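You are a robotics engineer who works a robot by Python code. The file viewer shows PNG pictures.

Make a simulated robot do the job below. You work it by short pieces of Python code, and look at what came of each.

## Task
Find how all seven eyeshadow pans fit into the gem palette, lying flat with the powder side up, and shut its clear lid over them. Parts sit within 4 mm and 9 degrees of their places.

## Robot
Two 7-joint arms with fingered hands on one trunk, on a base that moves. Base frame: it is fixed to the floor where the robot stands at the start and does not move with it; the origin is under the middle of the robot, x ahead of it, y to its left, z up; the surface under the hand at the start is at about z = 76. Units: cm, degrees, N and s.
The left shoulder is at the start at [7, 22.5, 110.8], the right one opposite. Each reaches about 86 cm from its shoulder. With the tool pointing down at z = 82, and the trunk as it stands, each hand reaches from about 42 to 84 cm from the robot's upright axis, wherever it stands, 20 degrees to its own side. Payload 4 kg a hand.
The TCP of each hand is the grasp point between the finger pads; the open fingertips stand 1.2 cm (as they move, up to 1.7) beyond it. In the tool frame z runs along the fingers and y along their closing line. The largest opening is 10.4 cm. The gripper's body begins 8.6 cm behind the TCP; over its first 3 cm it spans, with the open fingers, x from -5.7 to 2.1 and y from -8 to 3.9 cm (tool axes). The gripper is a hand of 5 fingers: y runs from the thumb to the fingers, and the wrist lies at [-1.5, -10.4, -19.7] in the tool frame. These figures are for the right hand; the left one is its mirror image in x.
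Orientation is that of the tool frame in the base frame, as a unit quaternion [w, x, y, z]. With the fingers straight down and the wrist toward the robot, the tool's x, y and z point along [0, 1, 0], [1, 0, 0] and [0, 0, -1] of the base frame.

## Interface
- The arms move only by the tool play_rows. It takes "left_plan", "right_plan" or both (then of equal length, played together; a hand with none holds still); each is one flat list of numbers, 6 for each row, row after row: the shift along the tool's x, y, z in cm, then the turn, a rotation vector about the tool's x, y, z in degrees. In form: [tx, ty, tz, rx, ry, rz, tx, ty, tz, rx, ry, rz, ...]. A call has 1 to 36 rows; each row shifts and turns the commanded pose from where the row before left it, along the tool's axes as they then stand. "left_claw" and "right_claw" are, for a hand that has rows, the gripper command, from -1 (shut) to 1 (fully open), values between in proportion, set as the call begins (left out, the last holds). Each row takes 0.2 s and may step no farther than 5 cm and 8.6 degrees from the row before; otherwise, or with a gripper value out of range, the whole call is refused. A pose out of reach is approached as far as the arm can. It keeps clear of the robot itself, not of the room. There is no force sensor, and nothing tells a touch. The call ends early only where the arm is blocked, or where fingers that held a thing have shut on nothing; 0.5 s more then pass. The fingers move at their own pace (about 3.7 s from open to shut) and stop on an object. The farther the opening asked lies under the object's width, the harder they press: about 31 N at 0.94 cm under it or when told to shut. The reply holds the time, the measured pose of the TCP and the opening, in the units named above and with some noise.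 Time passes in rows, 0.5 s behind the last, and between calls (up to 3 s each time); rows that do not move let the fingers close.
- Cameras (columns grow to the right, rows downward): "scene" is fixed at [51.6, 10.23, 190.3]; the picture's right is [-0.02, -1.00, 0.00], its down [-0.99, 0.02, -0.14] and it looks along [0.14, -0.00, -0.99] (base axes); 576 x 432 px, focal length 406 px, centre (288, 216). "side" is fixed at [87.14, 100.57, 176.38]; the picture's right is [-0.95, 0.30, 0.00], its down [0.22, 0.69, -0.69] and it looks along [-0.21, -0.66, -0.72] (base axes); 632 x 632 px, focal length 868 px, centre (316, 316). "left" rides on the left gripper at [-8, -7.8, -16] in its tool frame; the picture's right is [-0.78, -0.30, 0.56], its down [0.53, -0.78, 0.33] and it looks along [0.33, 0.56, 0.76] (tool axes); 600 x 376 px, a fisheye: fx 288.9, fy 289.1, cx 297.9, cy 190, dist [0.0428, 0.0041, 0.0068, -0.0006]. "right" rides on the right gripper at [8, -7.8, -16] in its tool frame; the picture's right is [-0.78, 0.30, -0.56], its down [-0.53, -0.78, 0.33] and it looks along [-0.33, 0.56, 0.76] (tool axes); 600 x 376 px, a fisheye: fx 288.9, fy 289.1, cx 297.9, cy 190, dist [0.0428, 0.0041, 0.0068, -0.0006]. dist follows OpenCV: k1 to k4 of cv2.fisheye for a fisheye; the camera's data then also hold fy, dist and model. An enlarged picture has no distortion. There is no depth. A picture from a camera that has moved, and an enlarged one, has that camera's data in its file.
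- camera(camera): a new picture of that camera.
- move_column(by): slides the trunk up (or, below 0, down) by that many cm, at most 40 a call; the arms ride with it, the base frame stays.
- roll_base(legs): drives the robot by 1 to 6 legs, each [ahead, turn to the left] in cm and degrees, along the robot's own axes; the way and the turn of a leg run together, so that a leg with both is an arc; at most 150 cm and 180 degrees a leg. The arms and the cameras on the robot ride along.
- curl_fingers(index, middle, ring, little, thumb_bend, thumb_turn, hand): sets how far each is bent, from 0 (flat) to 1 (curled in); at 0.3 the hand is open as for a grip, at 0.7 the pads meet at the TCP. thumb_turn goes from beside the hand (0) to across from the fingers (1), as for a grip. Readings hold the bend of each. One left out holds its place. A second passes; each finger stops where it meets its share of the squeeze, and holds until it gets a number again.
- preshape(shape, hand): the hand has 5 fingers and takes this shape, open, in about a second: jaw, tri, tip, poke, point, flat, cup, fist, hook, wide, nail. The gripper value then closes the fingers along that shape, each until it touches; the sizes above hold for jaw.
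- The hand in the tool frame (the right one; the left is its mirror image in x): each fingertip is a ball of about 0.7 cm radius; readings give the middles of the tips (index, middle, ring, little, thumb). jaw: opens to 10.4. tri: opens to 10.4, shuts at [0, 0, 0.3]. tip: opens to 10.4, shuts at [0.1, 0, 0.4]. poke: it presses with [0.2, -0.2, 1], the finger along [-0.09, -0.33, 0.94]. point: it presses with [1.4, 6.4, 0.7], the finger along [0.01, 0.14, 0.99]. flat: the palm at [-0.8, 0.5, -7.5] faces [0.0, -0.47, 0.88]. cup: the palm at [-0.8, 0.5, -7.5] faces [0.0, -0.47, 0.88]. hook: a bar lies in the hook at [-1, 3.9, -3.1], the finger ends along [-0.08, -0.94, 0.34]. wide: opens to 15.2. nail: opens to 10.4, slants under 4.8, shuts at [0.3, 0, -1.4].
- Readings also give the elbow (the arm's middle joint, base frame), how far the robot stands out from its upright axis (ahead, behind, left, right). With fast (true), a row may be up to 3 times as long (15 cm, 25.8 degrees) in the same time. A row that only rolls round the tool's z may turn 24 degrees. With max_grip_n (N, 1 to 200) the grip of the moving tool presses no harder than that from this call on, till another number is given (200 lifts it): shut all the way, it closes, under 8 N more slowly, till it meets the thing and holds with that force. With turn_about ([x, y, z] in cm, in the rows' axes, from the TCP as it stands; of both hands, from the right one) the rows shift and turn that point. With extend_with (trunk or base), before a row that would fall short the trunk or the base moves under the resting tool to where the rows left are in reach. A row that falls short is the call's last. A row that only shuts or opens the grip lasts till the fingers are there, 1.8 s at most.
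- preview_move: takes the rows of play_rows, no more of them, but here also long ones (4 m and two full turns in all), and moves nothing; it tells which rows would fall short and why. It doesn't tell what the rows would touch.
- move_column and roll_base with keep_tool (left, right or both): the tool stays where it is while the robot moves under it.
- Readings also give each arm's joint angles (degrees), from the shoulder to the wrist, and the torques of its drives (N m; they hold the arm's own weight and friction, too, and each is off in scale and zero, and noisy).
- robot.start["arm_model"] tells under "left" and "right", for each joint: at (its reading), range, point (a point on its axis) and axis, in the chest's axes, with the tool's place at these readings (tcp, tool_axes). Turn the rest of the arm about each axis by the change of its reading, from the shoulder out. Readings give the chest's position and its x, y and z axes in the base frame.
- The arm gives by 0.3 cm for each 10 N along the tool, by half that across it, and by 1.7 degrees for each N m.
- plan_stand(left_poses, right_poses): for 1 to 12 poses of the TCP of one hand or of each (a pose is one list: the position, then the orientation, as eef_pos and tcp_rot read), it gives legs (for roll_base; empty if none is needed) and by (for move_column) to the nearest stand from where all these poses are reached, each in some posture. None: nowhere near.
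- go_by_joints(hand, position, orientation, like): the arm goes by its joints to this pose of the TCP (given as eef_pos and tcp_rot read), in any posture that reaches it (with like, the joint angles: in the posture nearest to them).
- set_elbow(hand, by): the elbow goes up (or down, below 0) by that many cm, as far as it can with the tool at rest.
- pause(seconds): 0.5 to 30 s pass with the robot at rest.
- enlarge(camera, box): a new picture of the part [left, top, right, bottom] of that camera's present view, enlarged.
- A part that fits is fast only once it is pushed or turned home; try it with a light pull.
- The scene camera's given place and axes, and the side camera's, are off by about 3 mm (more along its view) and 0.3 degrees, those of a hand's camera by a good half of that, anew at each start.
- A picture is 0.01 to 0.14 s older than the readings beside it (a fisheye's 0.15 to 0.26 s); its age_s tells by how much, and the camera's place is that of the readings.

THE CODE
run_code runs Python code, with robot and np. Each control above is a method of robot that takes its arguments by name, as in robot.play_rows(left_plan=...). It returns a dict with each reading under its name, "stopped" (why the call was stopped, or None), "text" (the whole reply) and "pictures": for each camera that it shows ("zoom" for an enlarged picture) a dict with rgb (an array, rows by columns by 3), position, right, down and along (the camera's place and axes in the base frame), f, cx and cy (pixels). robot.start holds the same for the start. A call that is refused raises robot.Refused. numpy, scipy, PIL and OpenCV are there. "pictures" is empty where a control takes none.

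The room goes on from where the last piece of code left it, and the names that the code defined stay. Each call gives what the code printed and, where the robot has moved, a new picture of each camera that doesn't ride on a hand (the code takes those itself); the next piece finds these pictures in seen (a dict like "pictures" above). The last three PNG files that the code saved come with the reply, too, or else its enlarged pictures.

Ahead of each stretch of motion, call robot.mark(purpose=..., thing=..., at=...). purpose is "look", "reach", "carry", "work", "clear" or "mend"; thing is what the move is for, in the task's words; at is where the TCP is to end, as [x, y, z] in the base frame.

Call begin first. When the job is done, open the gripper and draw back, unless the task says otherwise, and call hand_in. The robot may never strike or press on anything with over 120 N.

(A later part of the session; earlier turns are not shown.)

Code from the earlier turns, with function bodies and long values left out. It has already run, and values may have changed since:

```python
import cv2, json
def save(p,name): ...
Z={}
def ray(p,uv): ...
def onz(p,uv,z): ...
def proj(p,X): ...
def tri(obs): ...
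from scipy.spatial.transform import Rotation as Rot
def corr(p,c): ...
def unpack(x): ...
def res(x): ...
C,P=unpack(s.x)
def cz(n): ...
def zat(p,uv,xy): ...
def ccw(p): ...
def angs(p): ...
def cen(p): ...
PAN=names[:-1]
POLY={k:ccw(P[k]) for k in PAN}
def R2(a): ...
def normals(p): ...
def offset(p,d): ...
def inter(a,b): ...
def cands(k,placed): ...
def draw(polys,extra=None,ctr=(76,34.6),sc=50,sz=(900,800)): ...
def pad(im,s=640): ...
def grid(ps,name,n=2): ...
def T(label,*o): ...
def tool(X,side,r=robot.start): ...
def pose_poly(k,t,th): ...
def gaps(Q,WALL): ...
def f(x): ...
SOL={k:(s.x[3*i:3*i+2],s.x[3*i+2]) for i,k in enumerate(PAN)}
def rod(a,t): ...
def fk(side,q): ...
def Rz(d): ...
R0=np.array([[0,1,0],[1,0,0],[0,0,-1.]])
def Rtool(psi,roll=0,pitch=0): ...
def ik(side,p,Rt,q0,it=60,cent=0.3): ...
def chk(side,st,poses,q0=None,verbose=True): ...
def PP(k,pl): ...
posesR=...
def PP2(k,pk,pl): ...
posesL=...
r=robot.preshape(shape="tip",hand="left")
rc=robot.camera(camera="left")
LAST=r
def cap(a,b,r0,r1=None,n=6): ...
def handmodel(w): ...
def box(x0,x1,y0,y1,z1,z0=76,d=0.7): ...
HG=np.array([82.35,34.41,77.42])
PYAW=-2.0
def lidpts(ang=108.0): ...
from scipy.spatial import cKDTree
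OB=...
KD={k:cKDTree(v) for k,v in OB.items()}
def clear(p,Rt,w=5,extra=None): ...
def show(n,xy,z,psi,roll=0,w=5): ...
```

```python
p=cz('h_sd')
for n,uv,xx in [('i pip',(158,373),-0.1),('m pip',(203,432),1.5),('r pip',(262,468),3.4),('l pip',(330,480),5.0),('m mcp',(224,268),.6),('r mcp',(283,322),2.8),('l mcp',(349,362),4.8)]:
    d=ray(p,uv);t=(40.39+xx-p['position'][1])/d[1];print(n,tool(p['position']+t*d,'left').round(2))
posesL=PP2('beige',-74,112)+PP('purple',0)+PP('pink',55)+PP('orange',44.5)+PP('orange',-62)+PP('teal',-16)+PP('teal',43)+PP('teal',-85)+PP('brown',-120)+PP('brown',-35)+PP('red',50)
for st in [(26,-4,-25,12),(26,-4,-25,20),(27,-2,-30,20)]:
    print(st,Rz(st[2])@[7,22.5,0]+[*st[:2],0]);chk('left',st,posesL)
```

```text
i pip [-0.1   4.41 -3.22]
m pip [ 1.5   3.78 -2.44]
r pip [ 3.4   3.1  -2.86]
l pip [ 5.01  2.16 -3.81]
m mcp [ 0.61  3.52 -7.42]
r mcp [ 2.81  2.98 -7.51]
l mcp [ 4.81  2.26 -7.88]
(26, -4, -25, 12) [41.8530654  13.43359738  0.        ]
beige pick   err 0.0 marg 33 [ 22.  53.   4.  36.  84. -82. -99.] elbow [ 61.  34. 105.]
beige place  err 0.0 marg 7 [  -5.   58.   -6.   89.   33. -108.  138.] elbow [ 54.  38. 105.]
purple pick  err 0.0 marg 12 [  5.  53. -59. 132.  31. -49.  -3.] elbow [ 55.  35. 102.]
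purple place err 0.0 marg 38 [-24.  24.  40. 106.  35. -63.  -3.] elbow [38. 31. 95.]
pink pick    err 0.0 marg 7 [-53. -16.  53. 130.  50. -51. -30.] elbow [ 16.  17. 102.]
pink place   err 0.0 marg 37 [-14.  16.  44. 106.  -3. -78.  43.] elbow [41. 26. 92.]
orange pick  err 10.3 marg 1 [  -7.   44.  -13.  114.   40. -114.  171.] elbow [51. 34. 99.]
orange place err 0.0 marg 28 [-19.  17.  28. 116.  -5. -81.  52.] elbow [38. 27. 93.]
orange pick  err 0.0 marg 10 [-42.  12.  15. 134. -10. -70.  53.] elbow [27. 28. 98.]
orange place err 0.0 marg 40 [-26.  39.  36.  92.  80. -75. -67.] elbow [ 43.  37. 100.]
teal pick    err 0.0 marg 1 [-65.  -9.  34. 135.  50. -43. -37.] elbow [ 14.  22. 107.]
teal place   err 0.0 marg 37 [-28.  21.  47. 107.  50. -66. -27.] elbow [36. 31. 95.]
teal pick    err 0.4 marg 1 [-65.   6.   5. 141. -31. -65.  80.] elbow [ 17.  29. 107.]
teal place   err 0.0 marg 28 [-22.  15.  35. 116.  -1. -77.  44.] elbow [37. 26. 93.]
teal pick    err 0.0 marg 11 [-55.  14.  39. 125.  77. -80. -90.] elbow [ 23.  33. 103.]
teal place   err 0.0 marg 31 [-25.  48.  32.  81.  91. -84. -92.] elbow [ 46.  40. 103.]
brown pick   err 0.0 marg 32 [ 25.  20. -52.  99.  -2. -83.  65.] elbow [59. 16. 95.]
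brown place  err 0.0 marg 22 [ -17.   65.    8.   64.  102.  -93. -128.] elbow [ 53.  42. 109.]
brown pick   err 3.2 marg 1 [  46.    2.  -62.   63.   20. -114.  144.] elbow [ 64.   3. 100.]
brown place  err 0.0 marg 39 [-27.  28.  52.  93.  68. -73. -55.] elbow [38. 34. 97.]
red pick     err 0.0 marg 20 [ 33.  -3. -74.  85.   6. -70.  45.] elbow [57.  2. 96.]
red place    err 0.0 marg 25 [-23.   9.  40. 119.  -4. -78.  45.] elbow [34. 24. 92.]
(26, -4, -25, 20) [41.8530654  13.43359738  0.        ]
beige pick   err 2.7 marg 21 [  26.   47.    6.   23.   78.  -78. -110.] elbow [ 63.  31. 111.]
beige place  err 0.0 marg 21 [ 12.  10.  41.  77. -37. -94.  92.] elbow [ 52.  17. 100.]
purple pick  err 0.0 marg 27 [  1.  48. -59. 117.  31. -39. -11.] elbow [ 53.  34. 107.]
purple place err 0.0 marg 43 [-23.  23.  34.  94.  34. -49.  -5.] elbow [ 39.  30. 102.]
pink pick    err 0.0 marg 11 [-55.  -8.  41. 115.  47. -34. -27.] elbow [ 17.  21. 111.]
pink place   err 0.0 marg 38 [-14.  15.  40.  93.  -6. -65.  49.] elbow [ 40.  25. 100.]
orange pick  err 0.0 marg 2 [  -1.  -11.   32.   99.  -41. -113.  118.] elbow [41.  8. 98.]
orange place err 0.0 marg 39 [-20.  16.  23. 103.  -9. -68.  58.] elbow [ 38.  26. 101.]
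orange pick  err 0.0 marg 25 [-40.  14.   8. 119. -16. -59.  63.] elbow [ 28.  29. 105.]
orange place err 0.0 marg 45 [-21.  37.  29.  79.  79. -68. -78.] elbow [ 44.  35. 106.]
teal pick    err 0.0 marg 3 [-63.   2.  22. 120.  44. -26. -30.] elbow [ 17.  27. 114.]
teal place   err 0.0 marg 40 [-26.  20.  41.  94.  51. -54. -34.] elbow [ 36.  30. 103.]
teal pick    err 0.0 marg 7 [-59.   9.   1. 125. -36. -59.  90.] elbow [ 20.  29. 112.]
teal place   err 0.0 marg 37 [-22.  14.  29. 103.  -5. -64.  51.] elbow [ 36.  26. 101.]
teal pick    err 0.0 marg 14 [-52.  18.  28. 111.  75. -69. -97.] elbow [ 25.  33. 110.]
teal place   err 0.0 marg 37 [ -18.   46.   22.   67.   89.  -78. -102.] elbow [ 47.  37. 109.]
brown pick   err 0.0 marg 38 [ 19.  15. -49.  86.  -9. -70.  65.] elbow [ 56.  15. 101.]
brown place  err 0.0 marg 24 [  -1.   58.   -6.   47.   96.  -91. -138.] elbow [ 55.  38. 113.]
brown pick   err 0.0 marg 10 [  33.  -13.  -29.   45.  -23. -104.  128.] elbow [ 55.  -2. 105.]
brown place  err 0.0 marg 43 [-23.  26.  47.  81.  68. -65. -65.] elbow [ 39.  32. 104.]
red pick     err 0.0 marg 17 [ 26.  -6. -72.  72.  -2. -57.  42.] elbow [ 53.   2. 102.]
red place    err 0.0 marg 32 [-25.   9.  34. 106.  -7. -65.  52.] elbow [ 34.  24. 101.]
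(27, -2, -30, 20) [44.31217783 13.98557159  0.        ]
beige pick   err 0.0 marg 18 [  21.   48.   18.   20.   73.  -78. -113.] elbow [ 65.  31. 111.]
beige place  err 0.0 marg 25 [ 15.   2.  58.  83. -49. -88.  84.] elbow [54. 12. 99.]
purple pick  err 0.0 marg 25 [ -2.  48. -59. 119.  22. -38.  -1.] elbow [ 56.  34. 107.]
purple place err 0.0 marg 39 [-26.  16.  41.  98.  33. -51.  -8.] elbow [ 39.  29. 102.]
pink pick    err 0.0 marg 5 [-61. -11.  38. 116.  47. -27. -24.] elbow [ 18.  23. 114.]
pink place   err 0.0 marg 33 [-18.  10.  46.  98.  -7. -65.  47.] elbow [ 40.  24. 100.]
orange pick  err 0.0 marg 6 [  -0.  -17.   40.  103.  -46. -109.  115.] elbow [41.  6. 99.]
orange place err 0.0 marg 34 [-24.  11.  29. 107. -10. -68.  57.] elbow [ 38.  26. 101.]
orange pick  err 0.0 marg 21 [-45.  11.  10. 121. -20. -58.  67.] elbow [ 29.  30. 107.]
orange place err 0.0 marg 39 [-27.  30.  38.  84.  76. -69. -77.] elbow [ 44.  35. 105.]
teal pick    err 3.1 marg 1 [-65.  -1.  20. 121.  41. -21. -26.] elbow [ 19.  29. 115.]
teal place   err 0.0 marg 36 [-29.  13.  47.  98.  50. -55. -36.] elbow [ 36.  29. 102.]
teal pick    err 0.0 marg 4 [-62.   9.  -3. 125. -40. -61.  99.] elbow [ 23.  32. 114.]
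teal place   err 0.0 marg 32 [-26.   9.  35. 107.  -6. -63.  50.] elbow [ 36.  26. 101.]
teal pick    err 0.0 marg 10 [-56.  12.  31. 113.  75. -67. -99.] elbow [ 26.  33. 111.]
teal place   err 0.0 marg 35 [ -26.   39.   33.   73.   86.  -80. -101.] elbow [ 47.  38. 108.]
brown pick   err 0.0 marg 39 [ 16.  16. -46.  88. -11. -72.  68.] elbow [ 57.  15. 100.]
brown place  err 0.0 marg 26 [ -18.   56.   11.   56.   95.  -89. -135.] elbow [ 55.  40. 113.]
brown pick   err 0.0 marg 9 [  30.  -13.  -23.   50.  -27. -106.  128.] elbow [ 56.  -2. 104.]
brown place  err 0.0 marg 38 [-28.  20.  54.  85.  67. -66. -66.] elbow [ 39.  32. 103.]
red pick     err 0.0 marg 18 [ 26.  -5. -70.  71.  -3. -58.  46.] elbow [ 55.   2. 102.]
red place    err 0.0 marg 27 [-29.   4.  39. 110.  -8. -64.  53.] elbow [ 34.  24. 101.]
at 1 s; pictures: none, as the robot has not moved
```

```python
def handmodel(w):
    y=w/2+0.7;S=[]
    S+=[[-1.5,-10.4,-19.7,4.8]]+cap((-1.5,-9,-17.8),(-1.5,-6.4,-14.4),3.6)
    K=[(1.5,3.2,-7.8),(-0.6,3.5,-7.4),(-2.8,3.0,-7.5),(-4.8,2.3,-7.9)]
    for k in K: S+=cap((-1.5+(k[0]+1.5)*0.6,-3.6,-12.8),(k[0]*0.85-.22,k[1]-0.9,k[2]-0.5),1.7,1.3)+[[*k,0.95]]
    for k,pp,tp in zip(K[1:],[(-0.8,3.8,-2.45),(-2.7,3.1,-2.85),(-4.3,2.2,-3.8)],[(-.89,-.35,-4.16),(-2.52,-.68,-5.16),(-3.66,-.76,-5.47)]):
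        dp=(tp[0],tp[1]+1.0,tp[2]+1.2);S+=cap(k,pp,0.9)+cap(pp,dp,0.9)+cap(dp,tp,0.75,n=3)
    S+=cap(K[0],(0.9,1.5+y*0.5,-3.2),0.9)+cap((0.9,1.5+y*0.5,-3.2),(0.1,y,0.5),0.9,0.7)
    S+=cap((0.3,-2.8,-9.2),(0.2,-1.8-y*0.38,-4.6),1.5,1.2)+cap((0.2,-1.8-y*0.38,-4.6),(0,-y,0.4),1.0,0.75)
    S+=[[8.5,-8.6,-17.1,2.3]]+cap((1,-8,-16.5),(8,-8.4,-16.8),1.0)
    S=np.array(S);S[:,0]*=-1;return S
for roll in(-20,-10,-5,0,10):
    show('beige pick',cen(POLY['beige']),77.3,-74,roll);show('beige place',SOL['beige'][0],77.9,112,roll,4.6)
for roll in(-20,-10,0,10):
    show('purple B',[79.5,31.6],78.3,114,roll,4.8)
for psi in (-10,0,10,20): show('purple A',[79.6,31.9],78.3,psi,0,3.5)
for roll in(0,10,20):show('orange',SOL['orange'][0],78.3,-62,roll,4.2)
show('orange',SOL['orange'][0],78.6,44.5,0,4)
for n,p,psi in PP('pink',55)+PP('teal',-16)+PP('teal',-85)+PP('teal',43)+PP('brown',-120)+PP('red',50): show(n,p[:2],p[2]-.7,psi)
```

```text
beige pick     psi -74 roll -20 [(-0.6, 'wall'), (5.3, 'lid'), (10.7, 'marble')]
beige place    psi 112 roll -20 [(0.9, 'lid'), (7.4, 'org'), (10.1, 'disc')]
beige pick     psi -74 roll -10 [(1.8, 'wall'), (3.4, 'lid'), (11.8, 'marble')]
beige place    psi 112 roll -10 [(1.0, 'lid'), (7.3, 'org'), (10.2, 'wall')]
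beige pick     psi -74 roll -5 [(2.4, 'wall'), (2.4, 'lid'), (12.0, 'org')]
beige place    psi 112 roll -5 [(1.0, 'lid'), (7.3, 'org'), (8.8, 'wall')]
beige pick     psi -74 roll 0 [(1.4, 'lid'), (3.0, 'wall'), (11.9, 'org')]
beige place    psi 112 roll 0 [(1.0, 'lid'), (7.2, 'org'), (7.3, 'wall')]
beige pick     psi -74 roll 10 [(-0.5, 'lid'), (4.2, 'wall'), (11.7, 'org')]
beige place    psi 112 roll 10 [(0.9, 'lid'), (4.7, 'wall'), (7.1, 'org')]
purple B       psi 114 roll -20 [(0.6, 'lid'), (12.0, 'org'), (12.8, 'wall')]
purple B       psi 114 roll -10 [(0.7, 'lid'), (9.8, 'wall'), (11.9, 'org')]
purple B       psi 114 roll 0 [(0.6, 'lid'), (7.0, 'wall'), (11.8, 'org')]
purple B       psi 114 roll 10 [(0.5, 'lid'), (4.3, 'wall'), (11.7, 'org')]
purple A       psi -10 roll 0 [(-0.7, 'lid'), (9.7, 'rod'), (11.1, 'org')]
purple A       psi 0 roll 0 [(-0.7, 'lid'), (10.6, 'rod'), (10.7, 'org')]
purple A       psi 10 roll 0 [(-0.7, 'lid'), (10.4, 'org'), (11.8, 'rod')]
purple A       psi 20 roll 0 [(-0.7, 'lid'), (10.2, 'org'), (13.4, 'rod')]
orange         psi -62 roll 0 [(0.4, 'lid'), (11.3, 'rod'), (12.9, 'org')]
orange         psi -62 roll 10 [(1.2, 'lid'), (9.3, 'rod'), (13.8, 'org')]
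orange         psi -62 roll 20 [(2.0, 'lid'), (7.8, 'rod'), (13.1, 'dish')]
orange         psi 44 roll 0 [(2.1, 'lid'), (12.6, 'org'), (13.9, 'disc')]
pink pick      psi 3 roll 0 [(4.1, 'disc'), (8.1, 'rod'), (15.4, 'dish')]
pink place     psi 55 roll 0 [(2.3, 'lid'), (2.5, 'org'), (10.6, 'disc')]
teal pick      psi -19 roll 0 [(6.1, 'dish'), (12.6, 'disc'), (17.8, 'rod')]
teal place     psi -16 roll 0 [(2.3, 'lid'), (6.2, 'rod'), (10.9, 'org')]
teal pick      psi -88 roll 0 [(5.0, 'dish'), (8.1, 'rod'), (12.9, 'disc')]
teal place     psi -85 roll 0 [(2.1, 'lid'), (6.9, 'rod'), (10.9, 'org')]
teal pick      psi 40 roll 0 [(8.9, 'dish'), (12.1, 'disc'), (17.8, 'rod')]
teal place     psi 43 roll 0 [(3.2, 'lid'), (9.5, 'org'), (11.4, 'disc')]
brown pick     psi -11 roll 0 [(1.1, 'jar'), (2.9, 'block'), (4.0, 'pinkbase')]
brown place    psi -120 roll 0 [(4.3, 'lid'), (6.7, 'org'), (10.7, 'disc')]
red pick       psi -59 roll 0 [(0.9, 'frame'), (5.1, 'bulbs'), (7.2, 'plate')]
red place      psi 50 roll 0 [(6.9, 'lid'), (7.5, 'org'), (7.5, 'disc')]
at 1 s; pictures: none, as the robot has not moved
```

```python
def Rq(q): return Rot.from_quat([*q[1:],q[0]]).as_matrix()
def ypr(Rm):
    a=Rot.from_matrix(R0.T@Rm).as_euler('ZYX',degrees=True);return -a[0],a[1],a[2]
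def brief(r):
    global LAST;LAST=r
    print('t',r['time'],'stop',r['stopped'],'pos',r['left_eef_pos'],'ypr',np.round(ypr(Rq(r['left_tcp_rot'])),1),'w',r['left_grip_width'],'\n q',r['left_joint angles'],'elb',r['left_elbow'],'chest',r['chest position'],'tips',r['left_fingertips'][0],r['left_fingertips'][4])
    ex=[l for l in r['text'].split('\n') if not l.startswith(('time','left_','right_','trunk','robot x','stands','chest'))]
    if ex:print(ex)
robot.mark(purpose="reach",thing="beige eyeshadow pan",at=[90.9,34.0,77.8])
brief(robot.move_column(by=11))
r=robot.roll_base(legs=[[13.5,0],[14,-25]]);brief(r);print(r['robot x, y, heading'],r['right_eef_pos'],r['chest axes'])
```

```text
t 2.9 stop None pos [45.99, 40.34, 110.83] ypr [ 0.   0.1 -0.1] w 10.41 
 q [24.1, 68.1, 7.5, 120.1, 68.4, -95.3, 25.1] elb [13.48, 53.08, 111.48] chest [0.12, -0.05, 121.65] tips [-0.08, 5.71, 0.22] [-0.01, -6.01, 0.2]
t 6.0 stop None pos [84.99, 14.53, 110.94] ypr [-24.7   0.    0. ] w 10.41 
 q [24.2, 68.1, 7.4, 120.1, 68.4, -95.3, 25.2] elb [61.14, 39.58, 111.6] chest [26.57, -2.67, 121.74] tips [-0.08, 5.71, 0.22] [-0.01, -6.01, 0.2]
[26.81, -2.92, -24.9] [79.36, -33.32, 116.27] [[0.9082, -0.4184, 0.0005], [0.4184, 0.9082, -0.0005], [-0.0003, 0.0007, 1.0]]
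at 6 s; pictures: scene, side
```

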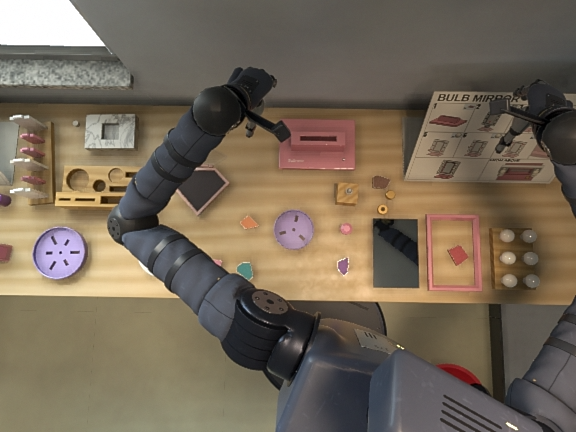

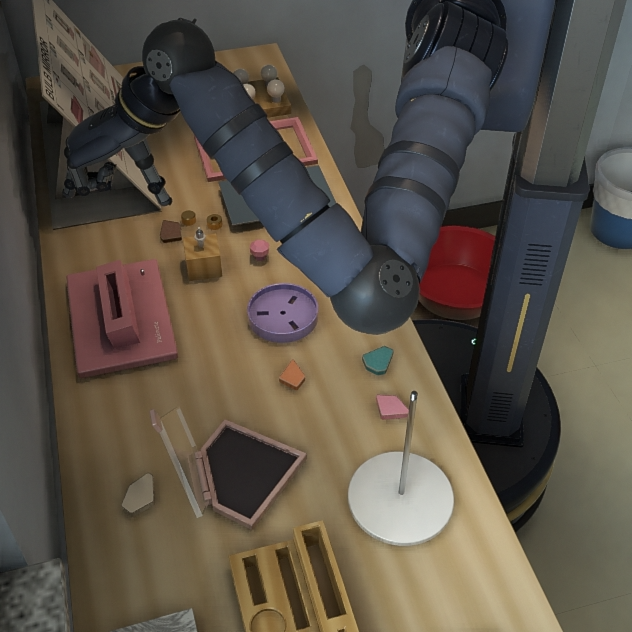

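```python
from scipy.ndimage import gaussian_filter1d
def pinch(poly,psi,off=0.0,pr=True):
    d=np.array([np.cos(np.radians(psi)),np.sin(np.radians(psi))]);nx=np.array([-d[1],d[0]]);c=cen(poly)+nx*off
    n=normals(poly);h=(n*poly).sum(1)+0.7;B=[]
    for sg,nm in((1,'index'),(-1,'thumb')):
        den=n@d*sg;t=np.where(den>1e-6,(h-n@c)/np.maximum(den,1e-6),1e9);i=t.argmin();b=c+sg*d*t[i];B.append(b)
        e=poly[(i+1)%len(poly)]-poly[i];Ln=np.linalg.norm(e);s=(b-poly[i])@e/Ln
        if pr:print(f'  {nm} edge {i} at {s:.2f}/{Ln:.2f} angle {np.degrees(np.arcsin(n[i]@nx)):.1f}',end=';')
    if pr:print(' width',round(np.linalg.norm(B[0]-B[1])-1.4,2))
    return (B[0]+B[1])/2,np.linalg.norm(B[0]-B[1])-1.4
def state(r=None):
    r=r or LAST;return np.r_[r['left_eef_pos'],ypr(Rq(r['left_tcp_rot']))]
def path(wps,v=4.0,w=8.0,start=None,blend=1.0,ease=1.5):
    W_=[np.array(state() if start is None else start,float)]+[np.r_[x,np.zeros(6-len(x))].astype(float) for x in wps]
    vs=np.broadcast_to(v,len(wps))
    T_=np.r_[0,np.cumsum([max(np.linalg.norm(b[:3]-a[:3])/vv,np.linalg.norm(b[3:]-a[3:])/w,0.05) for a,b,vv in zip(W_[:-1],W_[1:],vs)])]
    pad_=ease;n=int(np.ceil(T_[-1]+pad_));ts=np.linspace(-pad_/2,T_[-1]+pad_/2,n+1);W_=np.array(W_)
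    offs=np.linspace(-pad_/2,pad_/2,21)
    return np.array([[np.interp(t+offs,T_,W_[:,j]).mean() for j in range(6)] for t in ts])
def rows(S):
    o=[]
    for a,b in zip(S[:-1],S[1:]):
        Ra,Rb=Rtool(*a[3:]),Rtool(*b[3:]);o+=[*(Ra.T@(b[:3]-a[:3])),*Rot.from_matrix(Ra.T@Rb).as_rotvec(degrees=True)]
    return [round(float(x),4) for x in o]
def check(S,w=5,pan=False,prev=True):
    m={}
    for a,b in zip(S[:-1],S[1:]):
        for t in(0.33,0.66,1):
            s=a*(1-t)+b*t;ex=np.array([[s[0]+2.6*np.cos(u),s[1]+2.6*np.sin(u),s[2]-1.2,0.6] for u in np.arange(0,6.28,.5)]) if pan else None
            for d,k in clear(s[:3],Rtool(*s[3:]),w,ex): m[k]=min(m.get(k,99),d)
    print(len(S)-1,'rows; clear',sorted((round(d,1),k) for k,d in m.items())[:4])
    if prev: print(robot.preview_move(left_plan=rows(S))['text'].split('left fingertips')[0])
CMD=None
def go(S,width=None,**kw):
    global CMD
    if width is not None: kw['left_claw']=float(np.clip(width/10.4*2-1,-1,1))
    r=robot.play_rows(left_plan=rows(S),**kw);CMD=S[-1].copy();brief(r);print(' cmd-meas',(CMD-state()).round(2));return r
CAMN={'sc':'scene','sd':'side','L':'left','R':'right'}
def shot(c,X,half):
    # enlarged picture around a world point; half = half-size in cm
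    full=robot.camera(camera=CAMN[c])['pictures'][CAMN[c]] if c in'LR' else robot.start['pictures'][CAMN[c]]
    H,W_=full['rgb'].shape[:2];uv=proj(full,X);h=half/np.linalg.norm(np.array(X)-full['position'])*full['f']
    b=[max(0,uv[0]-h),max(0,uv[1]-h),min(W_,uv[0]+h),min(H,uv[1]+h)]
    p=robot.enlarge(camera=CAMN[c],box=[int(round(x)) for x in b])['pictures']['zoom'];p['cam']=c;p['state']=state();p['tips']=np.array(LAST['left_fingertips'])[[0,4]];return p
CAL=[]
for k in('purple','brown'):
    Z[k+'_sc2']=shot('sc',[*cen(POLY[k]),76.8],5)
grid([Z['purple_sc2'],robot.camera(camera='left')['pictures']['left']],'a.png')
for psi in(-69,-72,-74):
    for off in (0,): m,wd=pinch(POLY['beige'],psi,off)
m,wd=pinch(POLY['beige'],-72);print(m)
S=path([[91,30,98,-68,-5],[*m,90,-72,-5],[*m,81,-72,-5]],v=[4,3,2.5]);check(S,6)
check(path([[91,30,98,-68,-5],[*m,90,-72,-5],[*m,77.4,-72,-5]],v=[4,3,2.5]),6)
```

```text
index edge 3 at 2.64/3.06 angle 2.6;  thumb edge 0 at 2.44/3.29 angle 4.4; width 4.17
  index edge 3 at 2.50/3.06 angle 5.6;  thumb edge 0 at 2.30/3.29 angle 1.4; width 4.17
  index edge 3 at 2.40/3.06 angle 7.6;  thumb edge 0 at 2.20/3.29 angle -0.6; width 4.18
  index edge 3 at 2.50/3.06 angle 5.6;  thumb edge 0 at 2.30/3.29 angle 1.4; width 4.17
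[90.85062288 34.07266781]
14 rows; clear [(1.6, 'lid'), (2.2, 'wall'), (11.5, 'org'), (14.0, 'marble')]
every row is in reach

15 rows; clear [(1.6, 'lid'), (2.2, 'wall'), (11.4, 'org'), (12.2, 'marble')]
every row is in reach
at 6 s; pictures: scene, side, a.png
```

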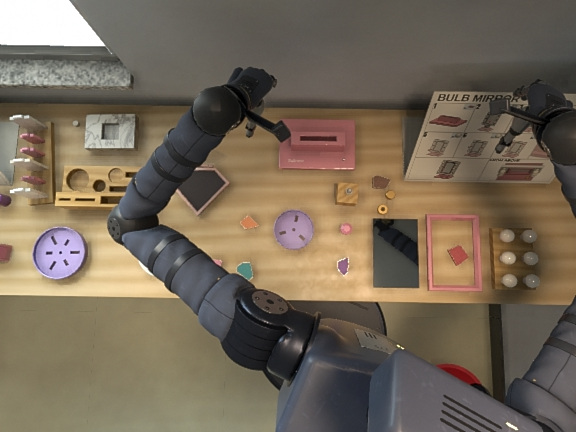

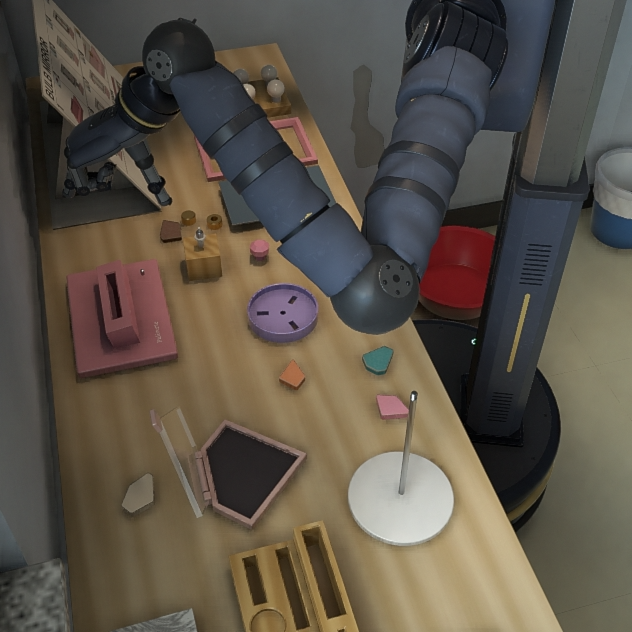

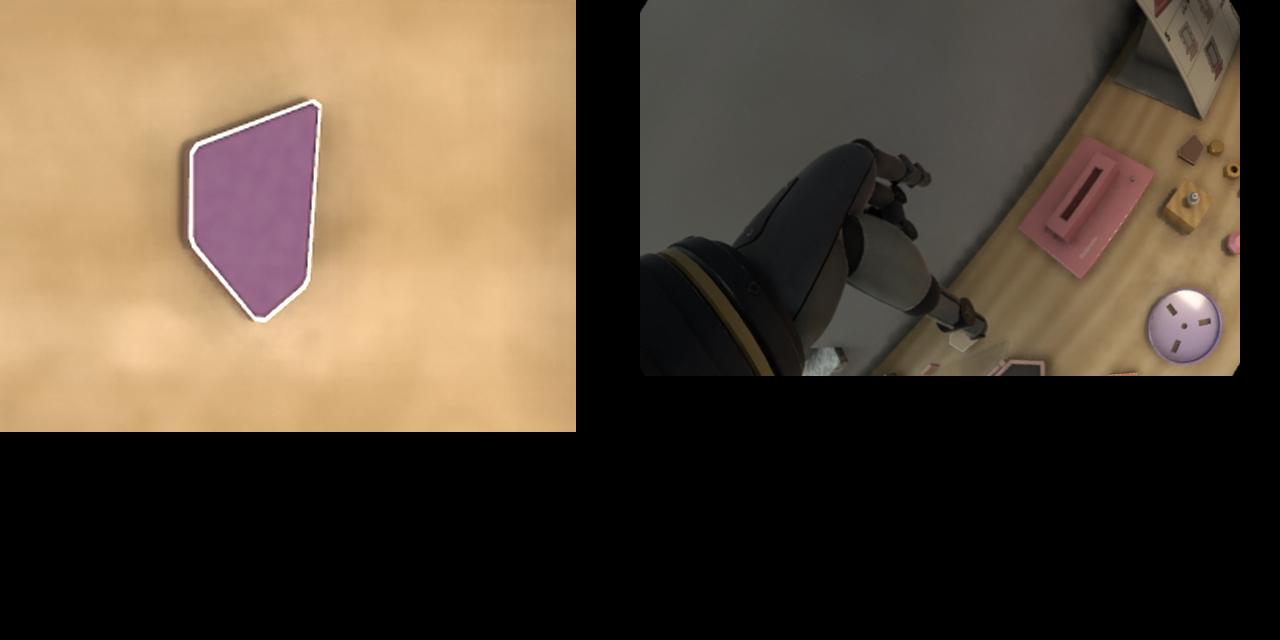

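```python
Z['brown_L1']=shot('L',[*cen(POLY['brown']),76.8],7)
r=go(S,width=5.8)
X=[*m,78]
A=[shot('L',X,4.5),shot('sd',X,7),shot('sc',X,12),robot.camera(camera='left')['pictures']['left']];grid(A,'a.png');print(r['left_fingertips'])
```

```text
t 9.3 stop None pos [90.99, 34.08, 80.93] ypr [-72.1  -5.2   0.1] w 5.56 
 q [20.9, 54.5, 6.5, 43.4, 83.0, -88.1, -87.8] elb [61.5, 35.48, 104.94] chest [26.55, -2.77, 121.78] tips [-0.05, 3.64, 0.42] [-0.08, -3.65, 0.26]
["left joints allow a turn about the tool's z of: [20.0, -220.0]"]
 cmd-meas [-0.14 -0.01  0.07  0.14  0.2  -0.12]
[[-0.05, 3.64, 0.42], [0.86, -0.37, -4.62], [2.54, -0.67, -5.51], [3.59, -0.88, -6.21], [-0.08, -3.65, 0.26]]
at 9 s; pictures: scene, side, a.png
```

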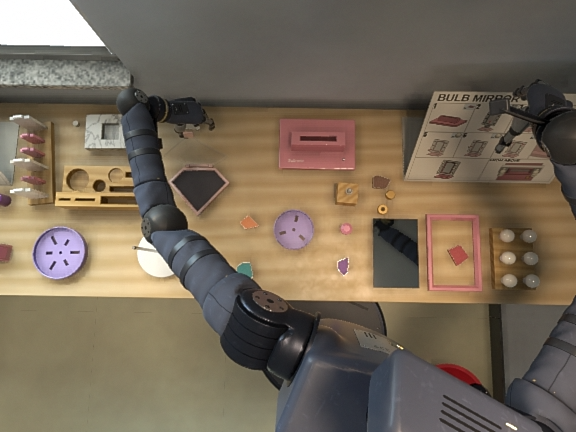

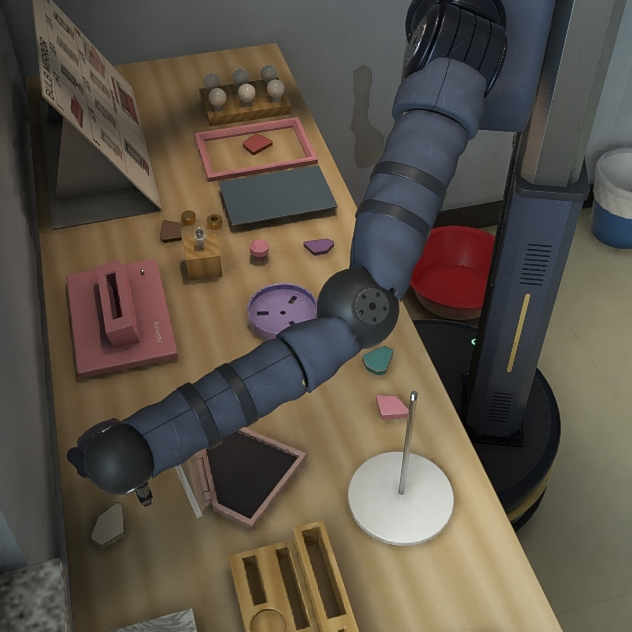

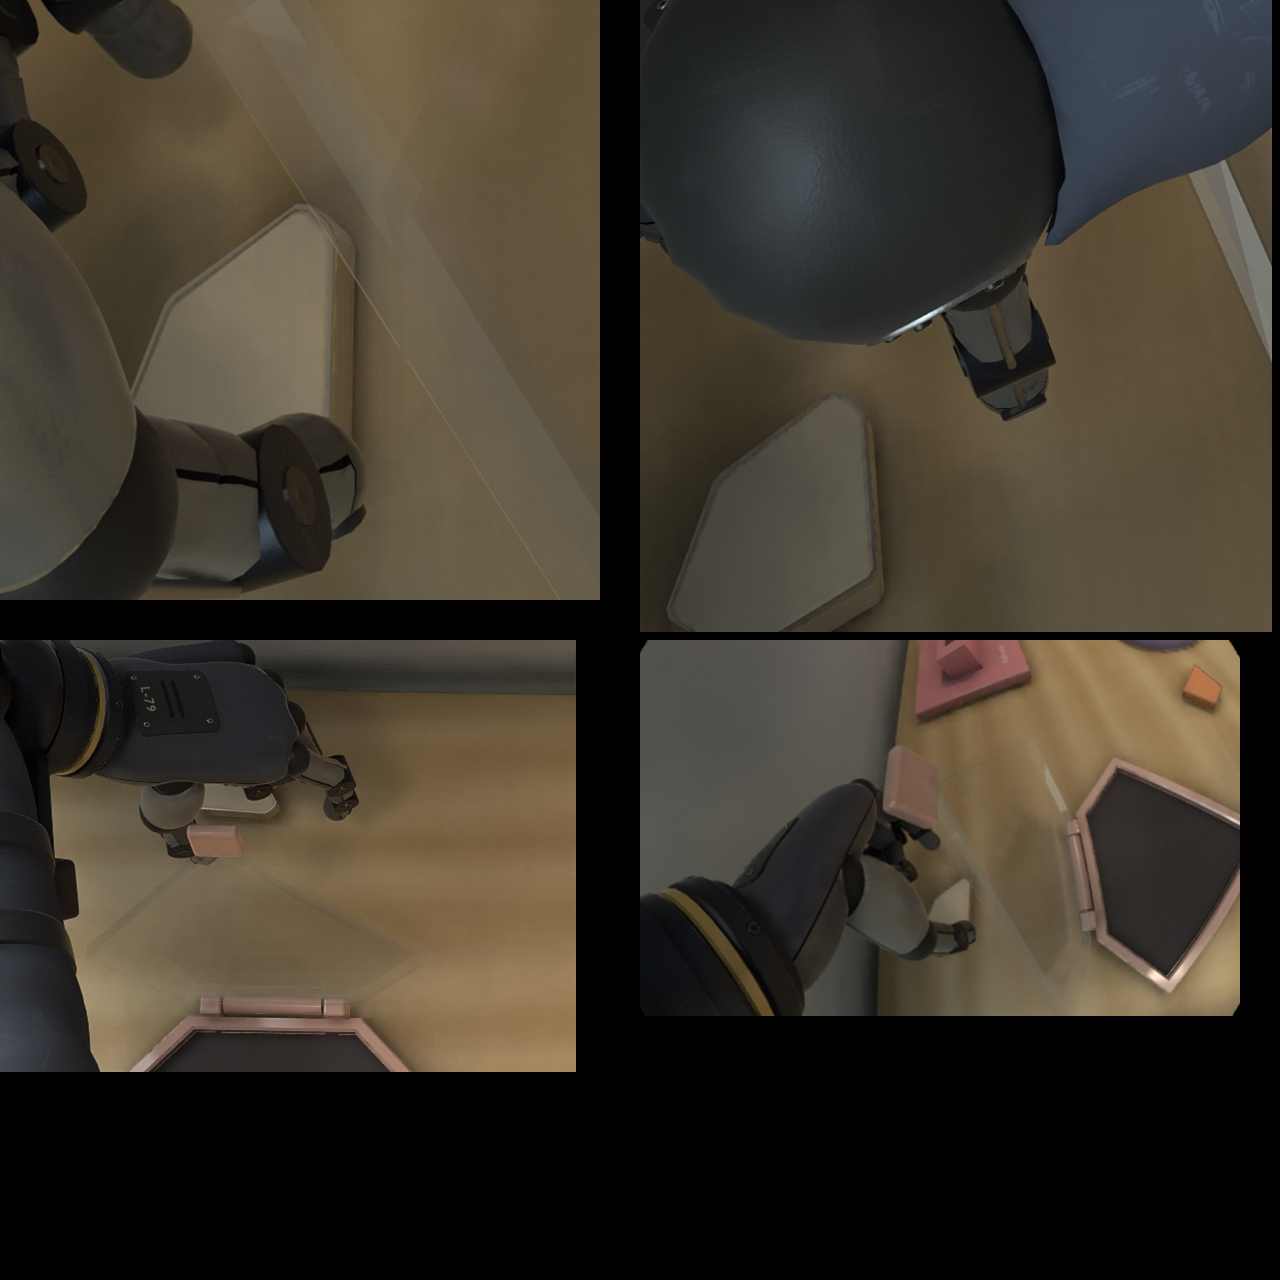

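```python
def cc(p): return corr(p,C[p['cam']]) if p['cam'] in('sc','sd') else p
def over(p,polys,col=(255,0,0),k=1):
    im=cv2.resize(p['rgb'],None,fx=k,fy=k,interpolation=cv2.INTER_CUBIC).copy()
    for X in polys:
        uv=(proj(cc(p),X)+.5)*k-.5
        for q in uv: cv2.circle(im,tuple(np.round(q*16).astype(int).tolist()),32,col,-1,cv2.LINE_AA,4)
    return im
def z3(p,z): return np.c_[p,np.full(len(p),z)]
pb=robot.enlarge(camera='side',box=[73,490,143,560])['pictures']['zoom'];pb['cam']='sd'
Xb=onz(cc(pb),(316,316),76.77);print(Xb)
pl=shot('L',Xb,5)
pl2=shot('L',[77.5,34.5,77],9.5);pl3=shot('L',[*cen(POLY['orange']),76.8],4.5)
grid([pb,pl,over(pl2,[P['pal']]),over(pl3,[P['orange']])],'a.png')
ims=[cv2.resize(over(shot('sd',[*cen(POLY[k]),76.8],5),[P[k]],(0,255,0)),(400,400)) for k in PAN[1:]]
save(np.vstack([np.hstack(ims[:3]),np.hstack(ims[3:])]),'b.png')
```

```text
[95.49663846 37.47149106 76.77      ]
at 9 s; pictures: a.png, b.png
```

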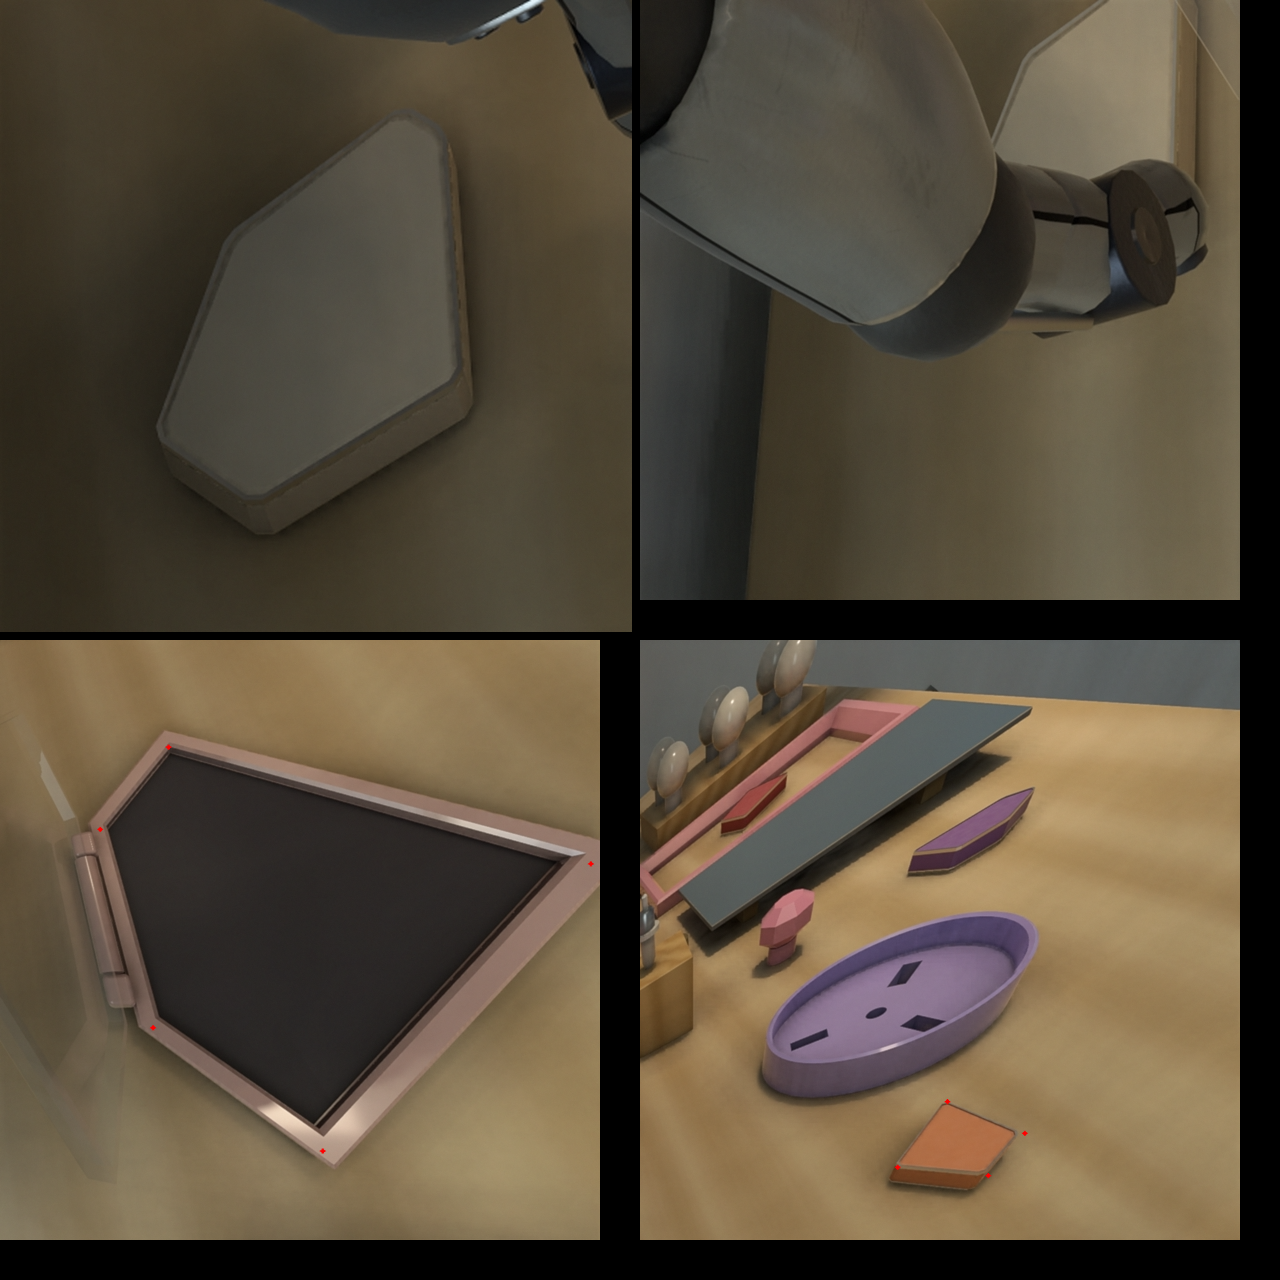

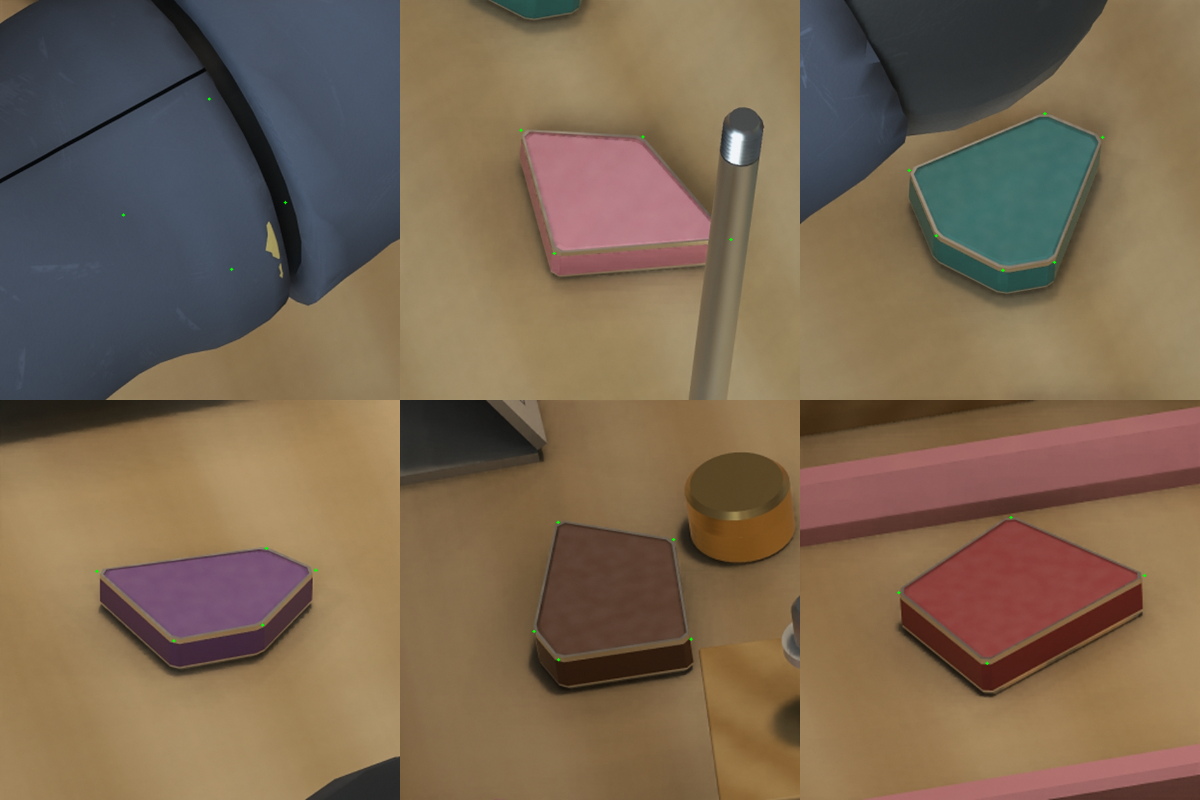

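```python
K1=[shot('L',P['pal'][i],1.6) for i in range(4)]
K1.append(robot.enlarge(camera='left',box=[560,175,600,215])['pictures']['zoom']);K1[-1].update(cam='L',state=state())
K1.append(robot.enlarge(camera='left',box=[542,25,584,72])['pictures']['zoom']);K1[-1].update(cam='L',state=state())
def tipsW(r=None):
    r=r or LAST;return np.array(r['left_fingertips'])[[0,4]]@Rq(r['left_tcp_rot']).T+r['left_eef_pos']
K1+=[shot('L',t,1.6) for t in tipsW()]
save(np.vstack([np.hstack([p['rgb'] for p in K1[:3]]),np.hstack([p['rgb'] for p in K1[3:6]])]),'a.png')
def circ(p,X,rad=0.7,im=None):
    im=p['rgb'].copy() if im is None else im;q=cc(p)
    for c in X:
        d=c-q['position'];d/=np.linalg.norm(d);a=np.cross(d,[0,0,1]);a/=np.linalg.norm(a);b=np.cross(d,a)
        for u in proj(q,np.array([c+rad*(a*np.cos(t)+b*np.sin(t)) for t in np.linspace(0,6.28,30)])): 
            if abs(u).max()<3000:cv2.circle(im,tuple(np.round(u).astype(int).tolist()),1,(0,255,0),-1)
    return im
ts=shot('sd',tipsW()[1],3);tc=shot('sc',tipsW().mean(0),5)
grid([circ(p,tipsW()) for p in K1[6:]+[ts,tc]],'b.png')
for p,r_ in((K1[0],LAST),(Z['pal_L'],robot.start)):
    Rm=Rq(r_['left_tcp_rot']);print(tool(p['position'],'left',r_),p['right']@Rm,p['along']@Rm)
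```

```text
[ -8.18008328  -7.63761755 -15.80739813] [-0.77515611 -0.29478787  0.55880446] [0.33660414 0.55582106 0.7601434 ]
[ -8.2674522  -7.6774522 -15.9525848] [-0.77658705 -0.29698705  0.55568262] [0.33332259 0.55482259 0.76235774]
at 9 s; pictures: a.png, b.png
```

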